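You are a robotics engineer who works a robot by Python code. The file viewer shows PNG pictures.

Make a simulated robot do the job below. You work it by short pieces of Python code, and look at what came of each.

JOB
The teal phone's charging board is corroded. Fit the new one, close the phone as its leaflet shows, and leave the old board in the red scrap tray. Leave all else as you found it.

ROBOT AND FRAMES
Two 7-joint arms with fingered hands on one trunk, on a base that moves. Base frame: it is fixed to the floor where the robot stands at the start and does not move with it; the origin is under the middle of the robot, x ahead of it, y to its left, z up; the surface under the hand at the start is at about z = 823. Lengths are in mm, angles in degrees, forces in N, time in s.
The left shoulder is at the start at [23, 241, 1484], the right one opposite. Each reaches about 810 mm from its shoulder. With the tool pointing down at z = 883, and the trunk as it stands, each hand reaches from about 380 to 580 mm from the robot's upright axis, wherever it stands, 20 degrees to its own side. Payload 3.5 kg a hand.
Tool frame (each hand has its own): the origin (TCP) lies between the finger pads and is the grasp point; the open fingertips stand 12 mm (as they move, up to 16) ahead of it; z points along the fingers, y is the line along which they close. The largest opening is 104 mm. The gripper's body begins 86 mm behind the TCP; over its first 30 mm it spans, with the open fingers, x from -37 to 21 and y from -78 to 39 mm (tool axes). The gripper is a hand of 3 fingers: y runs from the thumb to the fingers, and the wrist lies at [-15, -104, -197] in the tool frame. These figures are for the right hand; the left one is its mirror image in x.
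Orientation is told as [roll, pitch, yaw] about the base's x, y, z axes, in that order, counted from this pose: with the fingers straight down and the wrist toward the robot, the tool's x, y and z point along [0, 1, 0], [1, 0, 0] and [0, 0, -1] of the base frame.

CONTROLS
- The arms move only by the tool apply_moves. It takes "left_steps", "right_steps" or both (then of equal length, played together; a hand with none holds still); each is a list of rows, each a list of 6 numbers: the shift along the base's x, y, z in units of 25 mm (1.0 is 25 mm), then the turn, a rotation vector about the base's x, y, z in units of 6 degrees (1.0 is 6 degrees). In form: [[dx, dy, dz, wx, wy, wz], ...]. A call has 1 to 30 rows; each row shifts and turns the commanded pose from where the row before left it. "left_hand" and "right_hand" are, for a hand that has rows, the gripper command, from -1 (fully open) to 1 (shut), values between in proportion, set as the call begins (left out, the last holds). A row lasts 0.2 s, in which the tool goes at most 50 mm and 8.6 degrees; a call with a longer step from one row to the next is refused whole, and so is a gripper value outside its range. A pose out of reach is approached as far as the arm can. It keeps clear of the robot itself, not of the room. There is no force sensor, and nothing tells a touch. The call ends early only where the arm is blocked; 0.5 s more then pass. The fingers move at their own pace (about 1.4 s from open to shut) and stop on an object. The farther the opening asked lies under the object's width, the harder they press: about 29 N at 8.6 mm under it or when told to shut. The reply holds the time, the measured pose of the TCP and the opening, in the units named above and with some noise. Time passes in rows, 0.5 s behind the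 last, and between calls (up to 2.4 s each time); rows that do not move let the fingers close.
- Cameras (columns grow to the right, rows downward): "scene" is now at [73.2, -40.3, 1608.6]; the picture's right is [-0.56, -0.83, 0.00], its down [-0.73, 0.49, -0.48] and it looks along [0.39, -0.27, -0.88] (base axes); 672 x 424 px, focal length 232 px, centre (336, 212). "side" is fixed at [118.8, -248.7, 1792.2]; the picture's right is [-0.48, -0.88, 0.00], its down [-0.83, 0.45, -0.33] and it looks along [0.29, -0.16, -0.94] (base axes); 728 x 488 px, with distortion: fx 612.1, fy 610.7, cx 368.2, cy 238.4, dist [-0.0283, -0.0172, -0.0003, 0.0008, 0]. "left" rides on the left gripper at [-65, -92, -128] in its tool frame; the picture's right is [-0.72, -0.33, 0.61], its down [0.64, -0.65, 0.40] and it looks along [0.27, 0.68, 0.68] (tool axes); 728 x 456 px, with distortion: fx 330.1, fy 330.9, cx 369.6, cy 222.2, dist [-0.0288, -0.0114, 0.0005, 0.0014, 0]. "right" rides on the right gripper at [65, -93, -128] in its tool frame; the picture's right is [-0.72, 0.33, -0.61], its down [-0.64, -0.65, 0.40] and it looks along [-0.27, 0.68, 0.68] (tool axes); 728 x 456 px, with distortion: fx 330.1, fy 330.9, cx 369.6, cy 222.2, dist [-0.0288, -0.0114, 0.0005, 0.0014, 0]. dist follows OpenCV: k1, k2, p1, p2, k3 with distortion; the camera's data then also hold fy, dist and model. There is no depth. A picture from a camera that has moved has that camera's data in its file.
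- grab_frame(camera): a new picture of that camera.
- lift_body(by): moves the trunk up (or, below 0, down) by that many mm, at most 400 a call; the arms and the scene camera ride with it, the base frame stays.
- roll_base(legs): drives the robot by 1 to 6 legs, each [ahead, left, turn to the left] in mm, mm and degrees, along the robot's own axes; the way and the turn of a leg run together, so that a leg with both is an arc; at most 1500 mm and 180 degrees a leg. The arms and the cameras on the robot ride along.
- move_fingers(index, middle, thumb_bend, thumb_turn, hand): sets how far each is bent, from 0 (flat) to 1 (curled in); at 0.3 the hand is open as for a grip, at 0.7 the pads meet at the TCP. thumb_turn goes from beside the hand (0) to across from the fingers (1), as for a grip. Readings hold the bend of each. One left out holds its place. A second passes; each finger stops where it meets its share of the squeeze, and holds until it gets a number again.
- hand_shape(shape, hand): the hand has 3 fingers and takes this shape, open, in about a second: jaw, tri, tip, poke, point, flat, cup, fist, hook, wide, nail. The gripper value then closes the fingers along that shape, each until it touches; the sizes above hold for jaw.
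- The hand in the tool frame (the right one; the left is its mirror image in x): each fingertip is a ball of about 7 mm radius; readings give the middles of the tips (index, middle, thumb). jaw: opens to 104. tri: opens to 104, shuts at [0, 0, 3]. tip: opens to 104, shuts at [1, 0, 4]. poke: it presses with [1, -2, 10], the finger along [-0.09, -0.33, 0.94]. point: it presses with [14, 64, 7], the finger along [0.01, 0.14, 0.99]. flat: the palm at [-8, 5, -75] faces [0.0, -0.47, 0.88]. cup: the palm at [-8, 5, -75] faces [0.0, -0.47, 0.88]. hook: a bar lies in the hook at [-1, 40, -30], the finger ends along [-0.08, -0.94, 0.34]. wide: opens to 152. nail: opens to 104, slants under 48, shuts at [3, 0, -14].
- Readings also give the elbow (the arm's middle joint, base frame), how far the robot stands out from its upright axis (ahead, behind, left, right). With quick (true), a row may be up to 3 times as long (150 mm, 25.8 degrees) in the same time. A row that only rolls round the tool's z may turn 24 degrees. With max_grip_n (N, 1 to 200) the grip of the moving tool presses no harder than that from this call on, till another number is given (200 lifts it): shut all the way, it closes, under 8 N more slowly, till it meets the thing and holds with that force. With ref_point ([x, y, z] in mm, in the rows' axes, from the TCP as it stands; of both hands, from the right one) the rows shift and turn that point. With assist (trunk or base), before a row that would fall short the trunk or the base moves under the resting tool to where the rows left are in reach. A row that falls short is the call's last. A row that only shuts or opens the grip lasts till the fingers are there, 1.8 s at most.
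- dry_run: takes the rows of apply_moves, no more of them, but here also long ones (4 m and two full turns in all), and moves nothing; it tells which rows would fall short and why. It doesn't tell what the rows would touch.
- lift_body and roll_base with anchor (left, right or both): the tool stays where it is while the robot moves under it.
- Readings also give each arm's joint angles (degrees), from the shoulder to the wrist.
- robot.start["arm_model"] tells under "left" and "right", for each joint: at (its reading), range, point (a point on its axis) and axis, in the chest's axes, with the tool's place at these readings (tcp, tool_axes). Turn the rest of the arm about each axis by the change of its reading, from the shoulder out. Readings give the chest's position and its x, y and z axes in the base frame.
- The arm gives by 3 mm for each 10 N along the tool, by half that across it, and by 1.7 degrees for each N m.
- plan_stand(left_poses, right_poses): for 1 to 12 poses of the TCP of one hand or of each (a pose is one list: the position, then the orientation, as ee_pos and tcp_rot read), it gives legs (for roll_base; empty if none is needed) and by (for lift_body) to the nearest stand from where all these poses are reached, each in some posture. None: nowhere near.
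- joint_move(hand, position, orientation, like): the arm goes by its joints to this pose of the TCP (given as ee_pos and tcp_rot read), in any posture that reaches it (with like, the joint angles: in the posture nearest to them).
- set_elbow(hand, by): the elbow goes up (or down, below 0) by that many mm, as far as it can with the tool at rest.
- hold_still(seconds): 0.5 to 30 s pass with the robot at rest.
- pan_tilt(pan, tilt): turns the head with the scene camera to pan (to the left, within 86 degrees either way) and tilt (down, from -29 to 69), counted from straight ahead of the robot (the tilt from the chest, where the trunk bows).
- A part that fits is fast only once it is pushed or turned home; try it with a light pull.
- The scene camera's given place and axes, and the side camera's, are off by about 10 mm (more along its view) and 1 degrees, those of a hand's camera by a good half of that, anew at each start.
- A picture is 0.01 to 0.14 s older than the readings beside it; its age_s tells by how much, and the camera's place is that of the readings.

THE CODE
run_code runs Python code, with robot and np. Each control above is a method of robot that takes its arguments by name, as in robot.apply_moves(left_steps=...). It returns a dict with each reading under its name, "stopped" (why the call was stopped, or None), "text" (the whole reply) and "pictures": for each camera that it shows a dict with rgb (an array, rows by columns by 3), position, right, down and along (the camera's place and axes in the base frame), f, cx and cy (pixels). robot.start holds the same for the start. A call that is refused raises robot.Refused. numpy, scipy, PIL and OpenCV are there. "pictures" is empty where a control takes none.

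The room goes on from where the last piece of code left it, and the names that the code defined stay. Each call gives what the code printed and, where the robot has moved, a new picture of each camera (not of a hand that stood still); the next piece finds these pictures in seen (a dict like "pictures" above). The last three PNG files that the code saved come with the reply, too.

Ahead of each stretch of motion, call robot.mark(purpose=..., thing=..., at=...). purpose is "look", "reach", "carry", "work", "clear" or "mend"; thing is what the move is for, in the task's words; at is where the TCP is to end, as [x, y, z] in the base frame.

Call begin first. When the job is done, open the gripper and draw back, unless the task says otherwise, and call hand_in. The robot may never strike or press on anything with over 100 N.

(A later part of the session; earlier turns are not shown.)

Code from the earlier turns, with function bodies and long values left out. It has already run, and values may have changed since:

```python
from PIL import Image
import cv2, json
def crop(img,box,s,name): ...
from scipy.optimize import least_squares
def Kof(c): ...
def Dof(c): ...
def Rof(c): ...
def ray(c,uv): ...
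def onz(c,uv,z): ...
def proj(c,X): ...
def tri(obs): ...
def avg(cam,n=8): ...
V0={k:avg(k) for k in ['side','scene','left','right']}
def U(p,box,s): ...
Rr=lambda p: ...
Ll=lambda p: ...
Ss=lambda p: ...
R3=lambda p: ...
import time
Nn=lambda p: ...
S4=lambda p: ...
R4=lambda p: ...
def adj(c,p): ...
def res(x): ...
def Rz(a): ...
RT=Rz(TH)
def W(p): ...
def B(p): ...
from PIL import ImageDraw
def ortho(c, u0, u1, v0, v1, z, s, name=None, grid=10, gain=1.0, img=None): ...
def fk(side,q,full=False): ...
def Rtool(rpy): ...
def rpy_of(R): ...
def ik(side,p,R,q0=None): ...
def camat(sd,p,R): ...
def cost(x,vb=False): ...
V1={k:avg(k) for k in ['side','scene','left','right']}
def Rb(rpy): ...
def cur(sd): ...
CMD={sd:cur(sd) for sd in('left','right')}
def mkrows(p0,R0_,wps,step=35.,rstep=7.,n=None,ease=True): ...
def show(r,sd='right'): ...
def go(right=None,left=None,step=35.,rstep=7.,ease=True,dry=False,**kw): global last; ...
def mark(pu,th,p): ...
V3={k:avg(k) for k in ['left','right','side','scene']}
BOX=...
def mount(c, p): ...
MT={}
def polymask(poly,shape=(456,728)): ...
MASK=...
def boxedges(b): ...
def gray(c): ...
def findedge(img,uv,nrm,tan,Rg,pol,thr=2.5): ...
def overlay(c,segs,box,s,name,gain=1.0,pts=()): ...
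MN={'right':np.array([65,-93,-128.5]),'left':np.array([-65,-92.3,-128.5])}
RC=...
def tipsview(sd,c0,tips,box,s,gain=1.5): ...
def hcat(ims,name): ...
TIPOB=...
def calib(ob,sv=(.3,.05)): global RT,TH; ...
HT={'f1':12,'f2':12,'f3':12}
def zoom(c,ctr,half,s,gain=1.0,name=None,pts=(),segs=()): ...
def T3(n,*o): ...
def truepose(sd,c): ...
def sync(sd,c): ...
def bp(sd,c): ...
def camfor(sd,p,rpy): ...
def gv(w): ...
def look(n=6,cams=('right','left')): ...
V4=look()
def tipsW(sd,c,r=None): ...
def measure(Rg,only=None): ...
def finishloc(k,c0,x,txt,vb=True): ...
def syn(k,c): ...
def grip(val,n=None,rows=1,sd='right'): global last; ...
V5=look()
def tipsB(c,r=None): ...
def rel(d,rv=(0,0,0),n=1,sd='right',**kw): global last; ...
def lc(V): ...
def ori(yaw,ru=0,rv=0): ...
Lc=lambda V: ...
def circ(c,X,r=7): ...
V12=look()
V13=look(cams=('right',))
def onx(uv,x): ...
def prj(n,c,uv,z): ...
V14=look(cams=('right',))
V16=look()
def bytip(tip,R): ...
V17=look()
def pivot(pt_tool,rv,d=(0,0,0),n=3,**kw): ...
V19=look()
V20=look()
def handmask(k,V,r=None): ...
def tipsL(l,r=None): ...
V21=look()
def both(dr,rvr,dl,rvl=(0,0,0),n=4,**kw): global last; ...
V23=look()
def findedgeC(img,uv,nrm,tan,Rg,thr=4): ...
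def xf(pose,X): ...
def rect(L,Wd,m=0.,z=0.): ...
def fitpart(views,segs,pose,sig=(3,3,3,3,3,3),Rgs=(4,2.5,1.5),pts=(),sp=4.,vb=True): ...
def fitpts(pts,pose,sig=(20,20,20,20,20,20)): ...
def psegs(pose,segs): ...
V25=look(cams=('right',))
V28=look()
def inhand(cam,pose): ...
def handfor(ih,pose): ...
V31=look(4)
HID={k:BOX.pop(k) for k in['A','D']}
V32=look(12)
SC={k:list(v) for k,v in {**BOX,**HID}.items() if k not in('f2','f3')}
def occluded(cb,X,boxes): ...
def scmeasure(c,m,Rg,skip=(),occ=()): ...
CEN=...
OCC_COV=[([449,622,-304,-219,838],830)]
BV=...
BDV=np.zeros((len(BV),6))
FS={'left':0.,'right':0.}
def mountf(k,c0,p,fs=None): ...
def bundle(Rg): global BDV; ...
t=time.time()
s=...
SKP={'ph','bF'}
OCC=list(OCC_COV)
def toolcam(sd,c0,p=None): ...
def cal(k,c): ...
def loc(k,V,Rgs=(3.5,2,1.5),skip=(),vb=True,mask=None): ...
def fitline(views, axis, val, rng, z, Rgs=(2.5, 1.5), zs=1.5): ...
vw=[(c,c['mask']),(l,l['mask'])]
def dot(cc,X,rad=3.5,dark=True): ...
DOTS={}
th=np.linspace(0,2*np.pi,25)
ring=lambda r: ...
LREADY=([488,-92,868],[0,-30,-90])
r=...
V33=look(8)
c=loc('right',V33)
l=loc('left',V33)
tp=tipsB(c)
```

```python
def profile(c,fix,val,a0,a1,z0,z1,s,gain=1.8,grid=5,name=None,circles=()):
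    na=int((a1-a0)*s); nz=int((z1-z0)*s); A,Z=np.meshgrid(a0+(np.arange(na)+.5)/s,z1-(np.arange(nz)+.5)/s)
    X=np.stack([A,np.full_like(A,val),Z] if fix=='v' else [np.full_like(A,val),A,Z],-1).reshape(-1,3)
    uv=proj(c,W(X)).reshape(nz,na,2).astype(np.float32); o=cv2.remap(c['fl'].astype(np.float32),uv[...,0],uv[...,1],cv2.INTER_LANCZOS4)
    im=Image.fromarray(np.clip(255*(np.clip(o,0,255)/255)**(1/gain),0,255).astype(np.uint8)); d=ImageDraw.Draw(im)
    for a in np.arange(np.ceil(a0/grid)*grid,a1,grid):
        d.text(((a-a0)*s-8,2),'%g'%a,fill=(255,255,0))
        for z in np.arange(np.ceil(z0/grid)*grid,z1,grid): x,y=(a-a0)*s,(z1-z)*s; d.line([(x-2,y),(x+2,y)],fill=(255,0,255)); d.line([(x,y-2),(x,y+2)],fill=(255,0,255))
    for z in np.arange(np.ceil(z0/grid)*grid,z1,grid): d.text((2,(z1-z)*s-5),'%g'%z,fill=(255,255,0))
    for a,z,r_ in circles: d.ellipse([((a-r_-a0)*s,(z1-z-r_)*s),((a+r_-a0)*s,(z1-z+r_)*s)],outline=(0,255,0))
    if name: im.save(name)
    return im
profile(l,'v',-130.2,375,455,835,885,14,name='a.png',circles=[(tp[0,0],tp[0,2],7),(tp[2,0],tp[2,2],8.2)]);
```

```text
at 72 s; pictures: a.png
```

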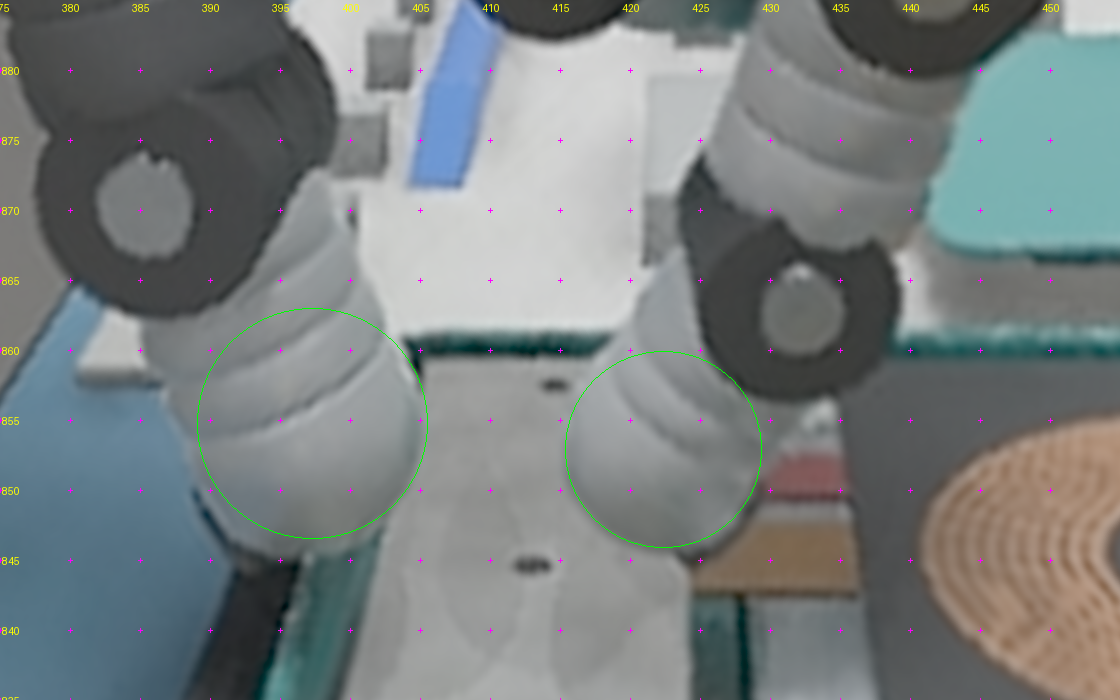

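```python
syn('right',c); syn('left',l)
mark('reach','bottom bracket',[414.8,-132,849.2])
r=go(right=[([414.8,-132,853],ori(0))],step=4,right_hand=gv(6.5))
def both_loc(n=6,vb=True):
    V={k:avg(k,n) for k in('right','left')}; c=loc('right',V,vb=vb); l=loc('left',V,vb=False); tp=tipsB(c)
    if vb: print('idx',tp[0],'th',tp[2])
    return c,l,tp
c,l,tp=both_loc()
d=np.array([403.1-tp[2,0],0,846.3+1.2-1.2-tp[2,2]]); print(d)
r=rel(d,n=2)
c,l,tp=both_loc()
def prof(l,tp,a0,a1,z0=830,z1=865,s=12): return profile(l,'v',tp[[0,2],1].mean(),a0,a1,z0,z1,s,circles=[(tp[0,0],tp[0,2],7),(tp[2,0],tp[2,2],8.2)])
prof(l,tp,385,445,s=16).save('a.png')
```

```text
right t 72.6 bench [ 414.38 -132.96  850.9 ] [0.3  0.   0.12] w 5.7 tips [[1.1, 9.4, 4.2], [-9.2, -3.3, -46.9], [0.4, -11.1, 3.0]] bend [0.67, 0.93, 0.68, 1.0] stop None []
right n 55 med 0.09 sd [0.15 0.25 0.36] TCP [ 414.9  -133.88  852.36] [ 0.1  -0.11  0.12] -cmd [ 0.1  -1.88 -0.64]
idx [ 424.31 -132.75  848.18] th [ 403.81 -133.5   849.33]
[-0.71  0.   -3.03]
right t 73.5 bench [ 413.84 -132.48  849.3 ] [0.3  0.   0.12] w 5.7 tips [[1.1, 9.4, 4.2], [-9.2, -3.3, -46.9], [0.4, -11.1, 3.0]] bend [0.67, 0.93, 0.68, 1.0] stop None []
right n 54 med 0.08 sd [0.14 0.25 0.36] TCP [ 414.39 -133.51  850.27] [ 0.15 -0.14  0.04] -cmd [ 0.29 -1.51  0.31]
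idx [ 423.8  -132.39  846.1 ] th [ 403.29 -133.11  847.25]
at 74 s; pictures: scene, right, side, a.png
```

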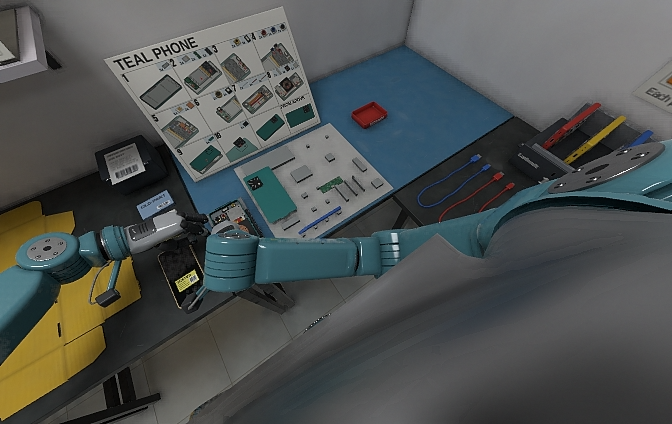

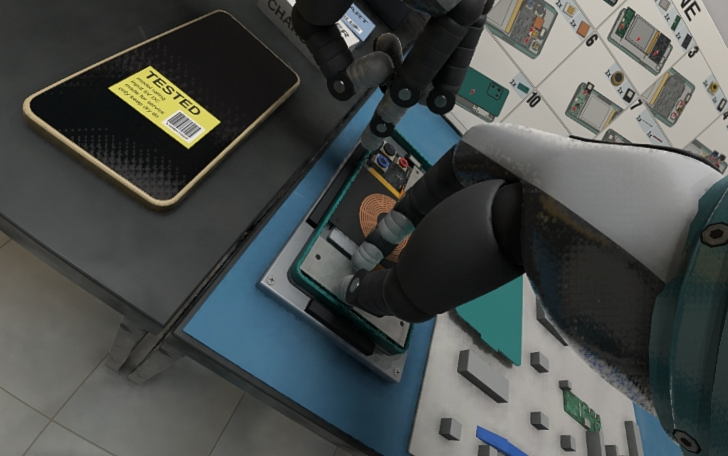

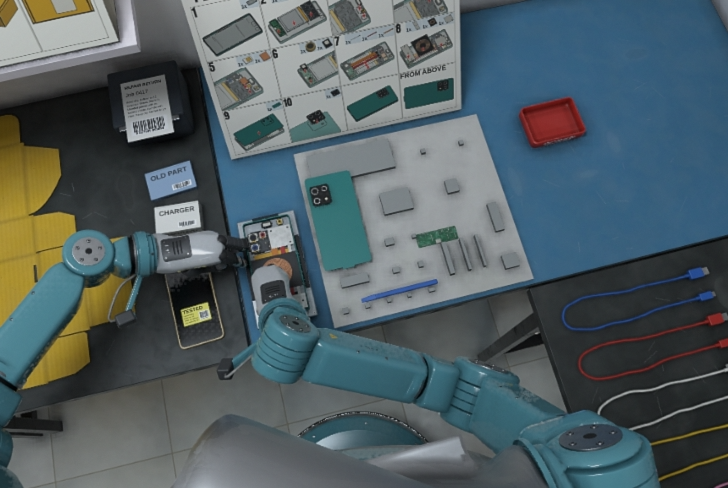

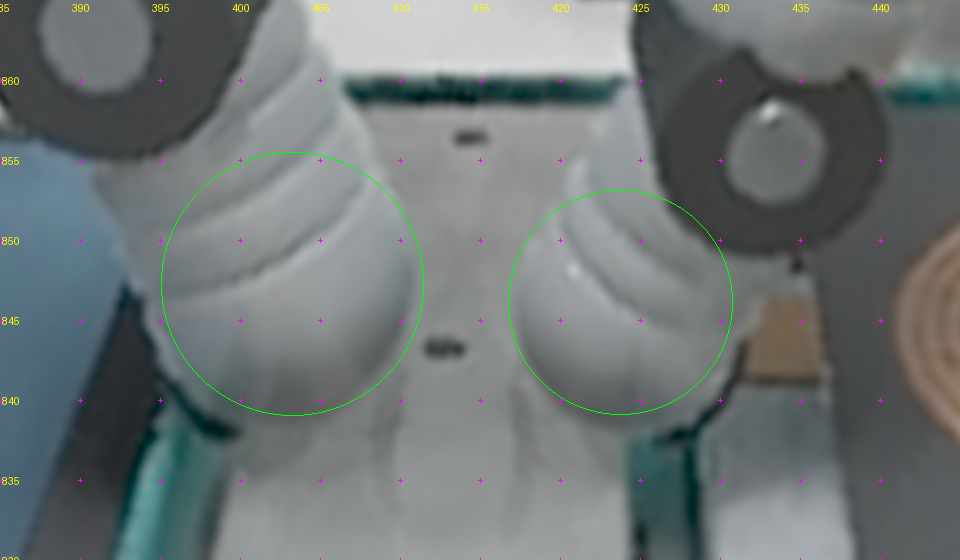

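```python
r=rel([0,0,-1.0],n=1)
r=grip(1,6)
c,l,tp=both_loc(); i1=prof(l,tp,385,440,s=12)
mark('work','bottom bracket',B(CMD['right'][0])+[0,0,5])
r=rel([0,0,5],n=3)
c,l,tp=both_loc(); i2=prof(l,tp,385,440,s=12)
hcat([i1,i2],'a.png'); zoom(l,(420,-125,838),(100,70),5,1.7,'b.png');
```

```text
right t 74.2 bench [ 415.66 -134.69  848.9 ] [0.4  0.   0.12] w 5.7 tips [[1.1, 9.4, 4.2], [-9.2, -3.3, -46.9], [0.1, -10.2, 2.4]] bend [0.67, 0.93, 0.68, 1.0] stop None []
right t 75.4 bench [ 413.78 -133.84  851.  ] [ 0.4  -0.1   0.12] w 0.0 tips [[2.5, 4.1, 4.9], [-8.8, -2.7, -52.1], [-0.4, -6.8, 3.6]] bend [0.7, 0.96, 0.7, 1.0] stop None []
right n 57 med 0.10 sd [0.15 0.25 0.36] TCP [ 413.73 -133.75  850.59] [ 0.27 -0.    0.1 ] -cmd [-0.37 -1.75  1.62]
idx [ 417.82 -131.22  845.7 ] th [ 406.93 -134.14  846.99]
right t 76.3 bench [ 414.63 -133.51  851.  ] [0.2  0.   0.12] w 0.0 tips [[2.5, 4.1, 4.9], [-9.1, -2.5, -58.6], [-0.4, -5.4, 3.7]] bend [0.7, 1.0, 0.7, 1.0] stop None []
right n 55 med 0.07 sd [0.14 0.25 0.37] TCP [ 414.9  -134.15  852.42] [ 0.12 -0.12  0.06] -cmd [ 0.81 -2.15 -1.54]
idx [ 419.01 -131.63  847.54] th [ 409.51 -134.54  848.71]
origin (403, 153) s 5;
at 76 s; pictures: scene, right, side, a.png, b.png
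```

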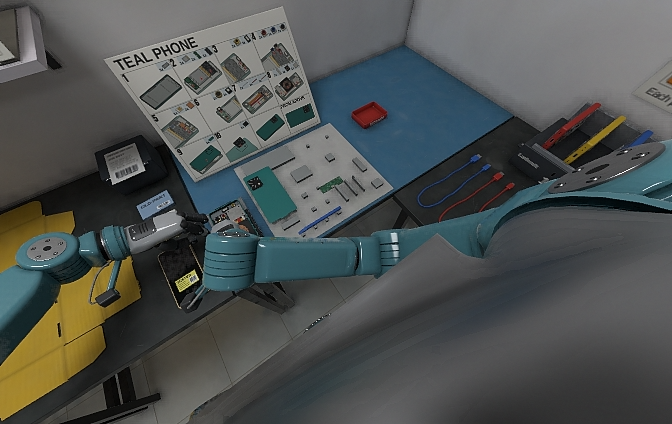

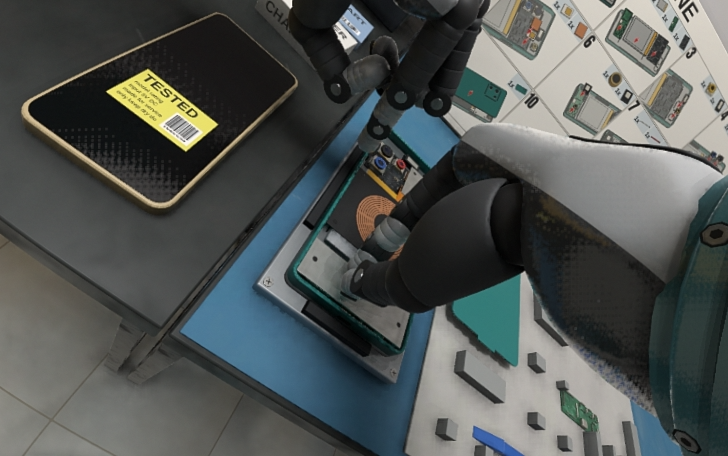

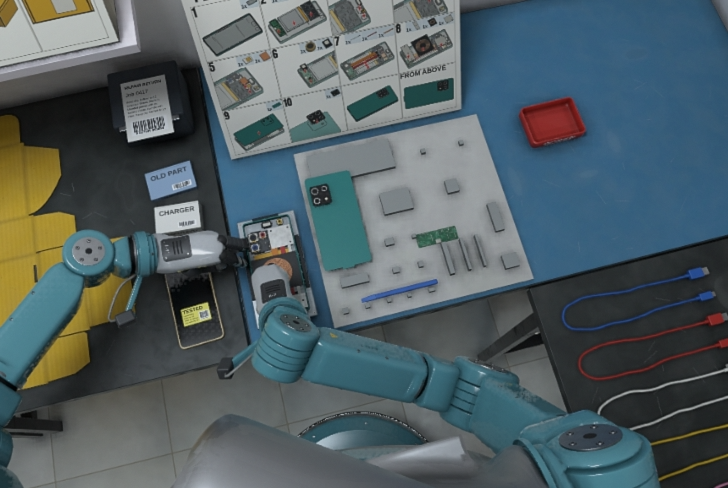

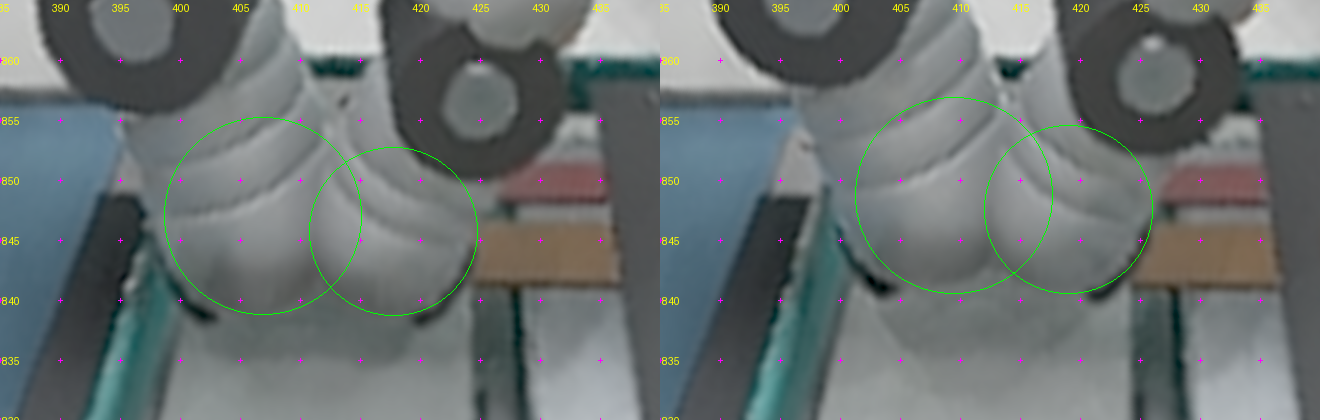

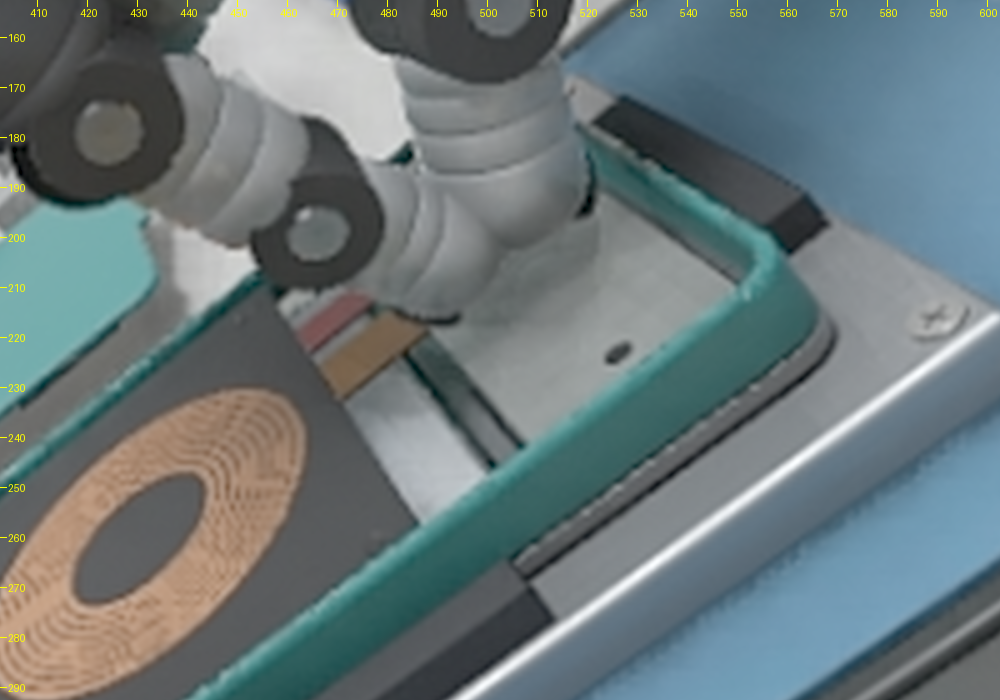

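```python
syn('right',c); syn('left',l)
mark('mend','bottom bracket',[406,-129.5,836])
r=go(right=[([409,-131,864],ori(0))],step=10)
r=robot.hand_shape(shape='nail',hand='right'); last=r
r=grip(gv(34))
Rl=Rtool([0,-30,-90]); TL=np.array([-2.9,0,3.0])
def lpress(u,v,z,R=None): R=Rl if R is None else R; return (np.array([u,v,z+7])-R@TL,R)
r=go(right=[([406,-129.5,848],ori(0)),([406,-129.5,834],ori(0))],left=[lpress(491,-132,850),lpress(491,-138,841)],step=14)
c,l,tp=both_loc(); print(tipsL(l)[0],l['tcp']-B(CMD['left'][0]))
prof(l,tp,370,460,828,868,s=14).save('a.png')
```

```text
right t 77.1 bench [ 408.69 -130.63  862.5 ] [ 0.2  -0.1   0.12] w 0.0 tips [[2.5, 4.1, 4.9], [-9.1, -2.5, -58.6], [-0.4, -5.4, 3.7]] bend [0.7, 1.0, 0.7, 1.0] stop None []
right t 80.0 bench [ 408.84 -130.8   862.3 ] [0.2  0.   0.12] w 34.6 tips [[2.1, 24.4, -14.0], [-9.1, -3.6, -47.3], [1.7, -24.5, -14.8]] bend [0.69, 0.93, 0.48, 1.0] stop None []
right t 81.4 bench [ 406.08 -128.95  833.6 ] [0.2  0.   0.12] w 34.1 tips [[2.1, 24.4, -14.0], [-8.9, -4.5, -47.2], [1.7, -24.5, -14.8]] bend [0.69, 0.93, 0.49, 1.0] stop None []
left t 81.4 bench [ 494.2  -134.39  850.7 ] [  0.3  -29.9  -89.98] w 0.2 tips [[-2.9, 0.0, 3.0], [9.3, -3.9, -46.8], [-5.6, -2.9, -41.5]] bend [0.71, 0.93, 1.0, 1.0] stop None []
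right n 58 med 0.09 sd [0.16 0.24 0.32] TCP [ 405.8  -129.67  834.51] [ 0.13 -0.21  0.11] -cmd [-0.2  -0.17  0.51]
idx [ 430.15 -127.56  848.6 ] th [ 381.24 -128.05  849.23]
[ 490.82 -137.32  848.09] [-0.19  0.69  0.11]
at 81 s; pictures: scene, right, left, side, a.png
```

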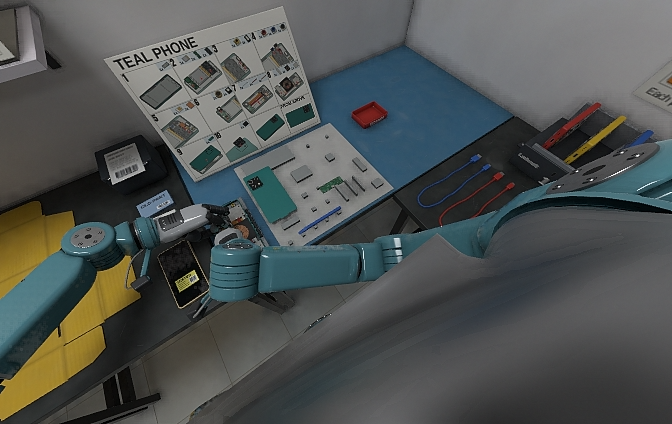

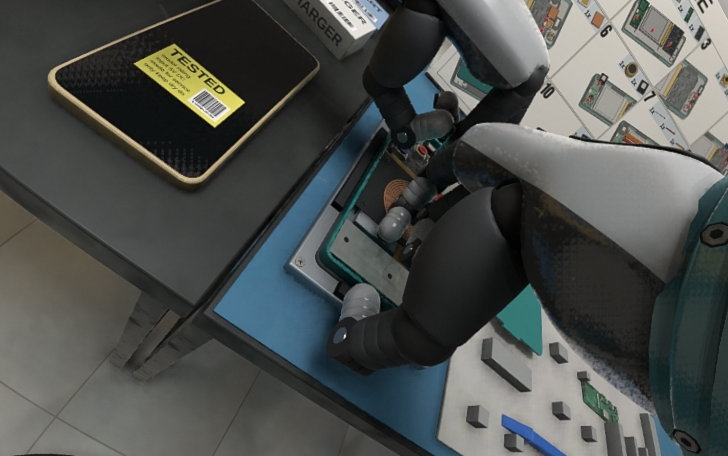

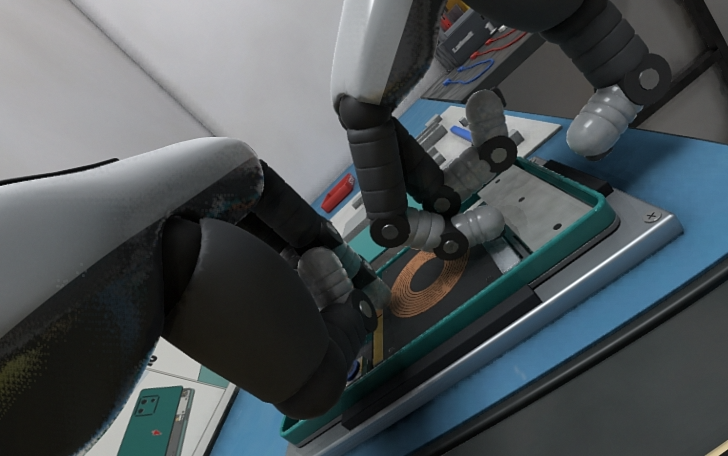

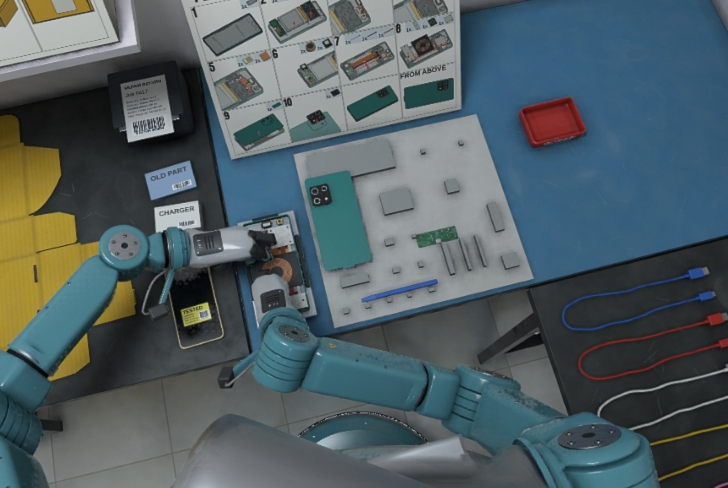

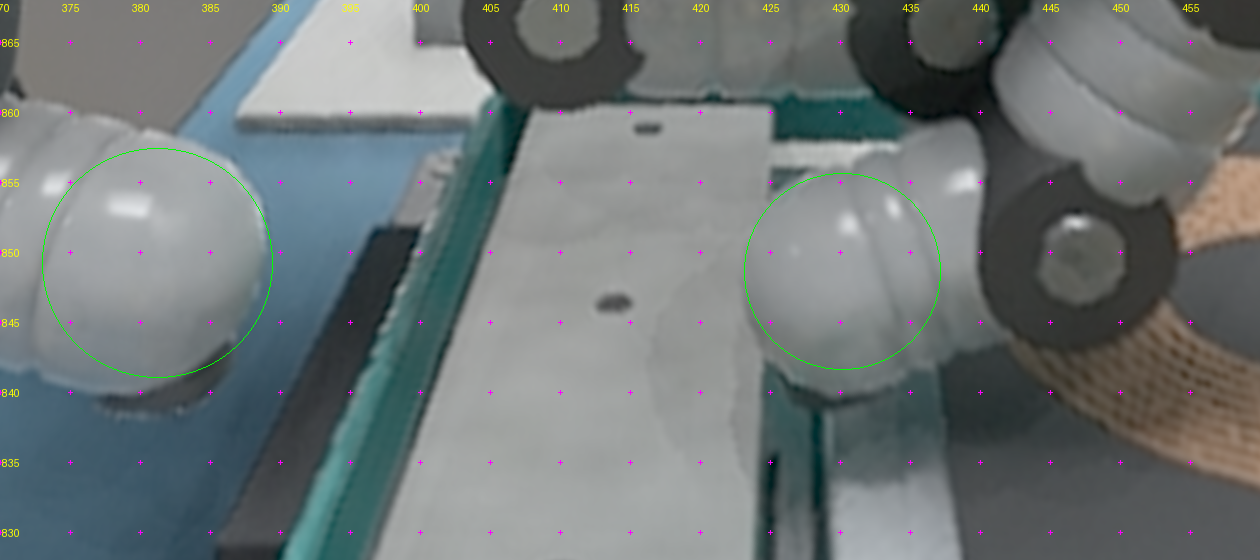

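```python
a=avg('left',24); l['fl']=a['fl']; l.pop('g',None)
hcat([profile(l,'v',-128,365,395,834,860,22,1.3,circles=[(tp[2,0],tp[2,2],8.2)]),profile(l,'v',-127.6,418,448,834,860,22,1.6,circles=[(tp[0,0],tp[0,2],7)])],'a.png')
print(B(l['position']))
hcat([zoom(V5['left'],(498,200),(20,20),15,1.6),zoom(V5['right'],(312,378),(25,20),13,1.8)],'b.png')
```

```text
[427.35  -1.87 913.54]
origin (478, 180) s 15; origin (287, 358) s 13;
at 81 s; pictures: a.png, b.png
```

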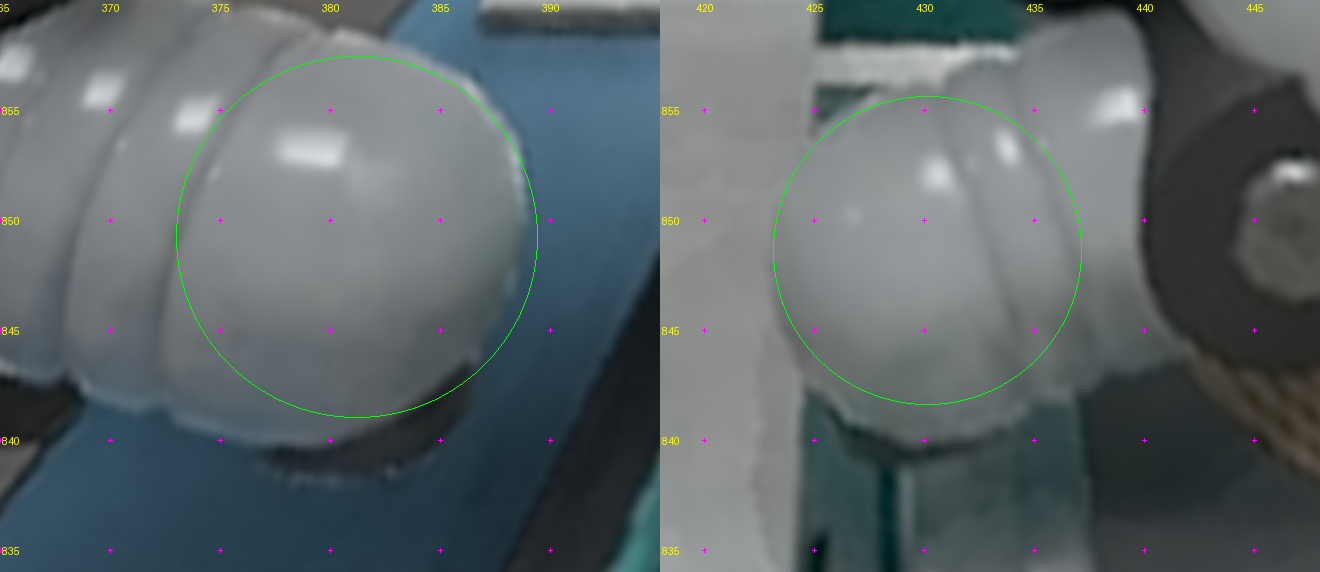

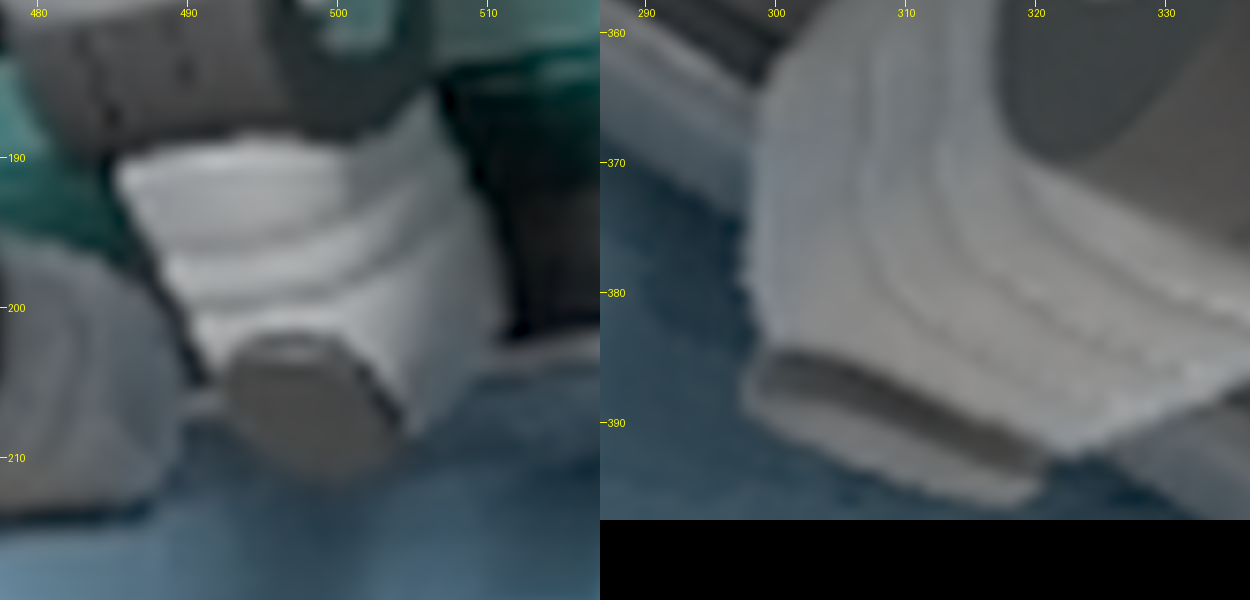

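```python
syn('right',c); syn('left',l)
def byidx(X,R,t=None): t=np.array(last['right_fingertips'][0]) if t is None else np.array(t); return (np.array(X,float)-R@t,R)
TI=np.array([2.1,24.4,-14.0]); Rp=ori(0,0,-8)
mark('work','bottom bracket',byidx([425.3,-134.5,843.3],Rp,TI)[0])
r=go(right=[byidx([430.3,-134.5,847],Rp,TI),byidx([430.3,-134.5,843.3],Rp,TI)],left=[lpress(491,-138,836),lpress(491,-138,833.8)],step=4,rstep=4)
c,l,tp=both_loc()
d=np.array([425.3,-134.5,843.3])-tp[0]; d[1]=0; print(d)
if abs(d[2])>.4: r=rel([0,0,d[2]],n=1)
r=rel([d[0],0,0],n=2)
c,l,tp=both_loc()
hcat([prof(l,tp,405,450,828,862,s=14),zoom(c,tp[0],(45,34),7,1.8)],'a.png')
```

```text
right t 82.6 bench [ 408.19 -136.56  828.2 ] [-0.1  -7.8  -0.08] w 34.0 tips [[2.1, 24.4, -14.0], [-8.9, -4.5, -47.2], [2.4, -24.5, -16.0]] bend [0.69, 0.93, 0.5, 1.0] stop None []
left t 82.6 bench [ 493.78 -135.95  845.8 ] [  0.4  -30.1  -90.58] w 0.2 tips [[-2.0, 0.4, 3.2], [9.3, -3.9, -46.8], [-5.6, -2.9, -41.5]] bend [0.71, 0.93, 1.0, 1.0] stop None []
right n 56 med 0.06 sd [0.14 0.22 0.29] TCP [ 408.56 -136.99  828.56] [-0.15 -7.88 -0.08] -cmd [ 0.48 -0.39  2.52]
idx [ 430.82 -134.89  845.77] th [ 382.11 -134.51  841.04]
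[-5.52  0.   -2.47]
right t 83.3 bench [ 407.2  -134.75  826.5 ] [ 0.   -7.8   0.02] w 34.3 tips [[2.1, 24.4, -14.0], [-8.9, -4.5, -47.2], [1.1, -23.5, -15.7]] bend [0.69, 0.93, 0.5, 1.0] stop None []
right t 84.3 bench [ 403.57 -135.5   826.2 ] [ 0.   -8.1  -0.18] w 35.7 tips [[2.1, 26.2, -14.1], [-8.9, -4.5, -47.2], [2.2, -26.1, -14.7]] bend [0.66, 0.93, 0.46, 1.0] stop None []
right n 60 med 0.09 sd [0.15 0.23 0.3 ] TCP [ 404.46 -136.85  826.26] [-0.08 -8.17 -0.11] -cmd [ 1.89 -0.25  2.69]
idx [ 428.39 -134.78  843.94] th [ 376.54 -134.58  837.1 ]
origin (347, 192) s 7;
at 84 s; pictures: scene, right, left, side, a.png
```

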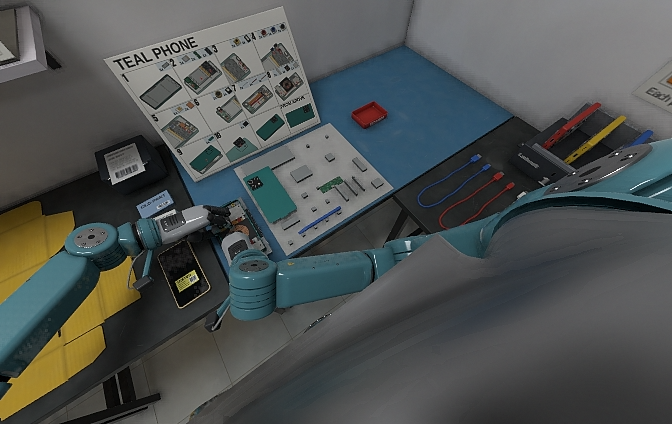

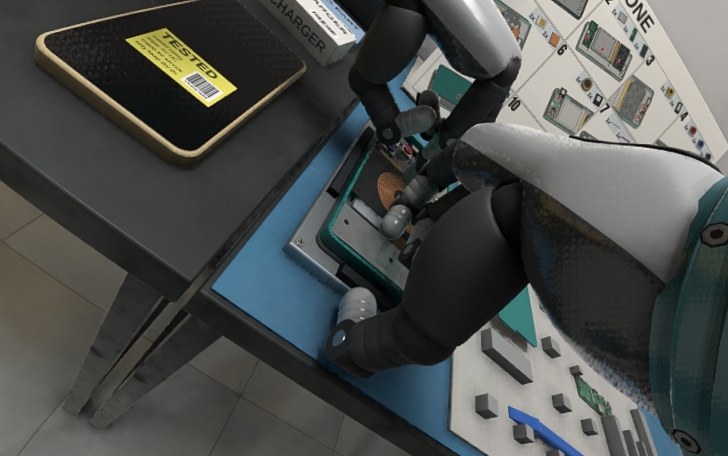

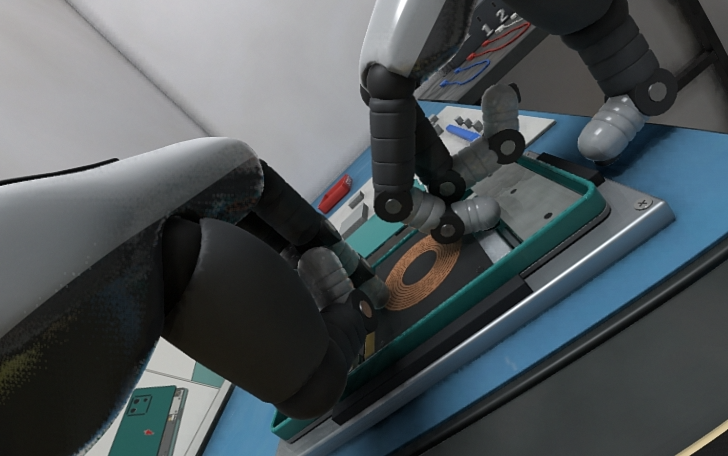

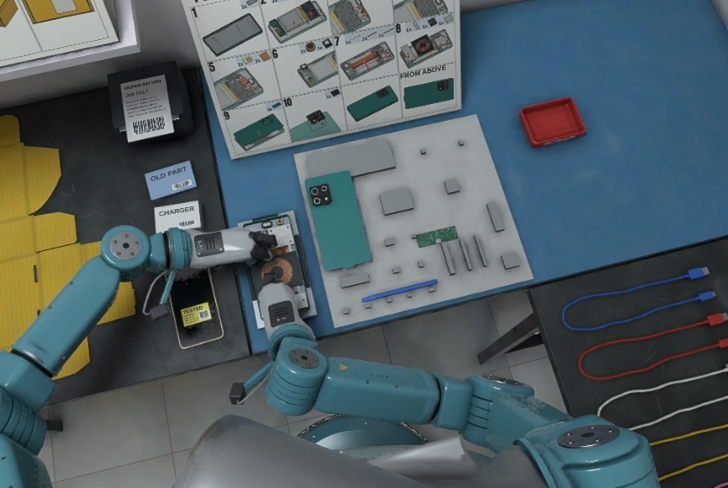

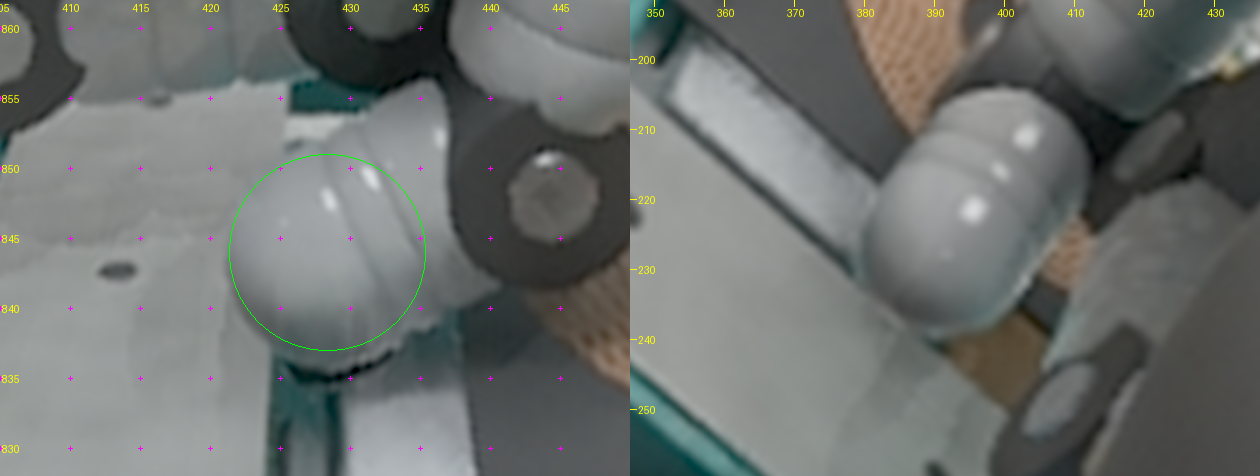

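```python
p0=B(CMD['right'][0])
r=go(right=[(p0+[3.5,0,0],Rp),(p0+[3.5,0,-2.2],Rp)],step=2.5,ease=False)
c,l,tp=both_loc(); i1=prof(l,tp,410,445,828,858,s=16)
r=rel([-4,0,0],n=2)
c,l,tp=both_loc()
hcat([i1,prof(l,tp,410,445,828,858,s=16)],'a.png')
```

```text
right t 85.4 bench [ 407.07 -136.23  825.7 ] [ 0.1  -8.4  -0.08] w 33.6 tips [[2.1, 23.1, -13.7], [-8.9, -4.5, -47.2], [2.0, -25.1, -15.1]] bend [0.7, 0.93, 0.47, 1.0] stop None []
right n 57 med 0.10 sd [0.15 0.22 0.29] TCP [ 406.9  -136.52  826.51] [ 0.13 -8.4  -0.09] -cmd [0.83 0.08 5.14]
idx [ 427.75 -134.48  843.44] th [ 379.86 -134.51  837.79]
right t 86.4 bench [ 403.65 -135.79  826.  ] [ 0.1  -8.4  -0.18] w 35.7 tips [[2.0, 26.0, -14.1], [-8.9, -4.5, -47.2], [2.0, -25.1, -15.1]] bend [0.66, 0.93, 0.48, 1.0] stop None []
right n 59 med 0.07 sd [0.15 0.22 0.29] TCP [ 404.22 -136.56  826.13] [ 0.06 -8.43 -0.24] -cmd [2.15 0.04 4.75]
idx [ 427.88 -134.68  843.89] th [ 377.18 -134.47  837.39]
at 86 s; pictures: scene, side, a.png
```

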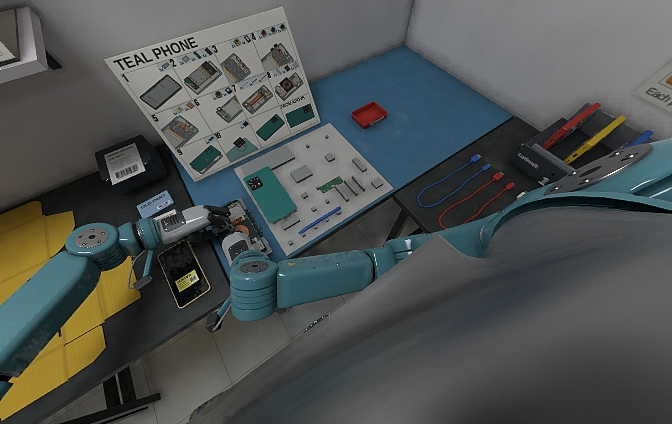

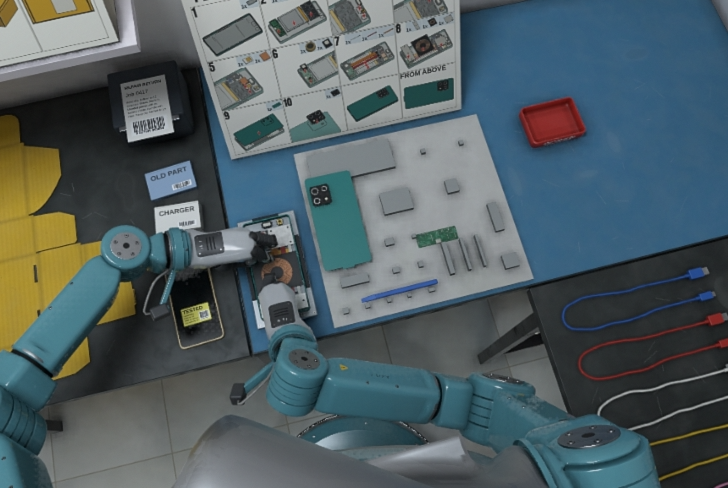

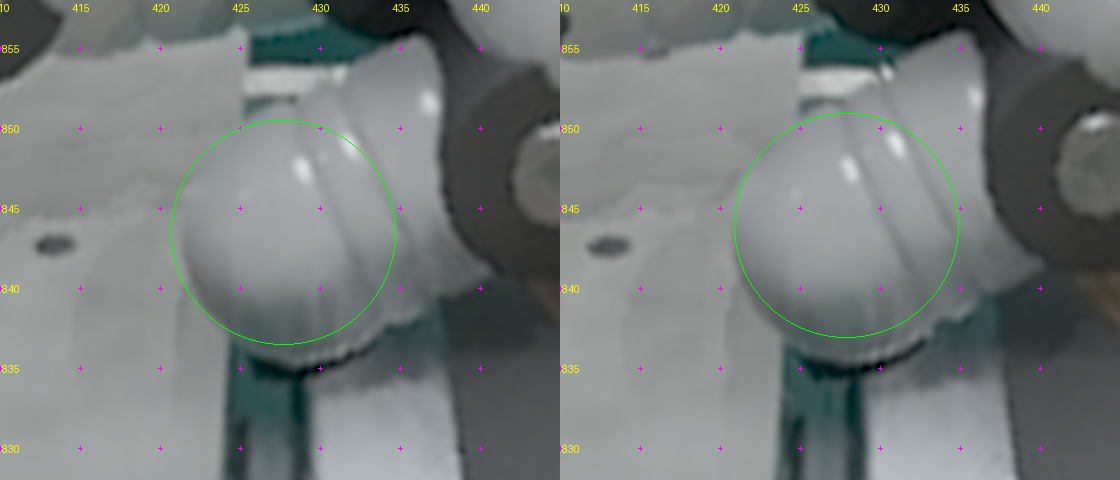

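```python
r=rel([0,0,4.0],n=2)
c,l,tp=both_loc()
prof(l,tp,410,445,828,858,s=16).save('a.png')
```

```text
right t 87.3 bench [ 403.3  -136.82  826.7 ] [ 0.   -8.3  -0.08] w 34.6 tips [[1.4, 25.9, -12.4], [-8.9, -4.5, -47.2], [2.0, -25.1, -15.1]] bend [0.66, 0.93, 0.47, 1.0] stop None []
right n 58 med 0.08 sd [0.15 0.22 0.29] TCP [ 403.89 -136.42  827.53] [-0.03 -8.24 -0.18] -cmd [1.82 0.18 2.15]
idx [ 427.75 -135.08  843.51] th [ 376.89 -134.32  838.88]
at 87 s; pictures: scene, side, a.png
```

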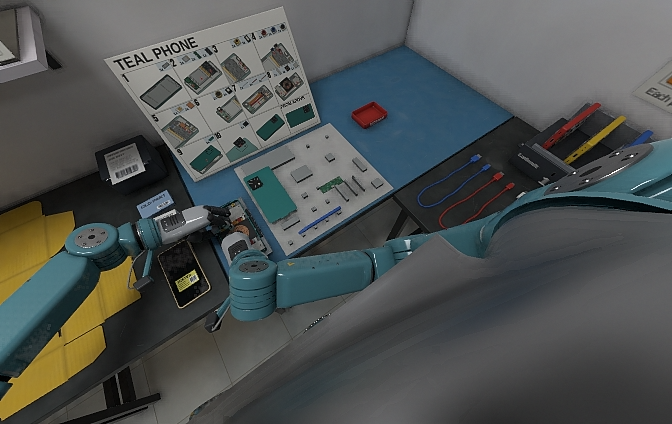

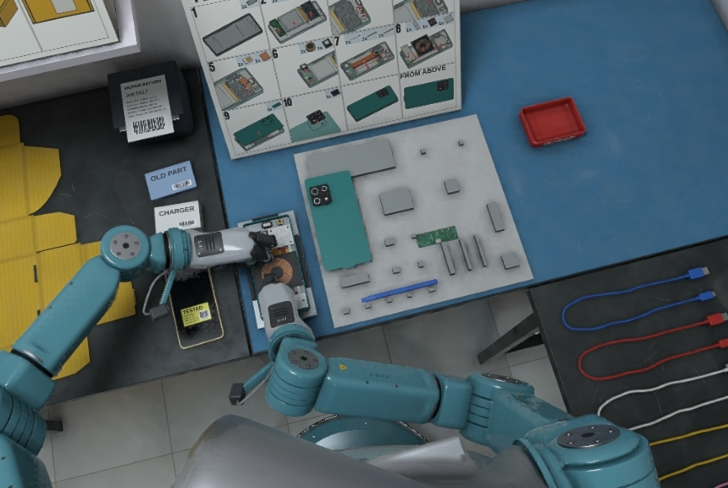

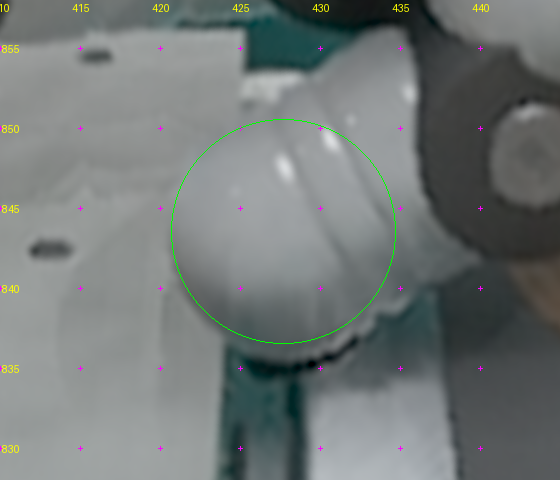

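```python
r=rel([-0.5,0,3.0],n=2)
c,l,tp=both_loc(); i1=prof(l,tp,405,445,828,860,s=14)
r=rel([0,0,2.5],n=2)
c,l,tp=both_loc()
hcat([i1,prof(l,tp,405,445,828,860,s=14)],'a.png'); zoom(l,(420,-125,838),(110,70),5,1.7,'b.png');
```

```text
right t 88.3 bench [ 403.25 -137.04  827.2 ] [-0.2  -7.9   0.02] w 34.5 tips [[1.4, 25.9, -12.4], [-8.9, -4.5, -47.2], [2.0, -25.1, -15.1]] bend [0.67, 0.93, 0.47, 1.0] stop None []
right n 58 med 0.08 sd [0.15 0.22 0.29] TCP [ 403.91 -136.57  828.04] [-0.16 -7.91 -0.06] -cmd [ 2.35  0.03 -0.33]
idx [ 427.86 -135.16  843.88] th [ 376.98 -134.5   839.53]
right t 89.2 bench [ 401.73 -137.54  829.7 ] [-0.2  -7.9   0.02] w 32.5 tips [[1.5, 20.4, -16.1], [-8.9, -4.5, -47.2], [2.0, -25.1, -15.1]] bend [0.72, 0.93, 0.48, 1.0] stop None []
right n 58 med 0.06 sd [0.15 0.22 0.29] TCP [ 402.14 -137.43  830.32] [-0.17 -7.82 -0.08] -cmd [ 0.57 -0.83 -0.56]
idx [ 420.16 -135.91  849.04] th [ 375.22 -135.35  841.86]
origin (405, 146) s 5;
at 89 s; pictures: scene, side, a.png, b.png
```

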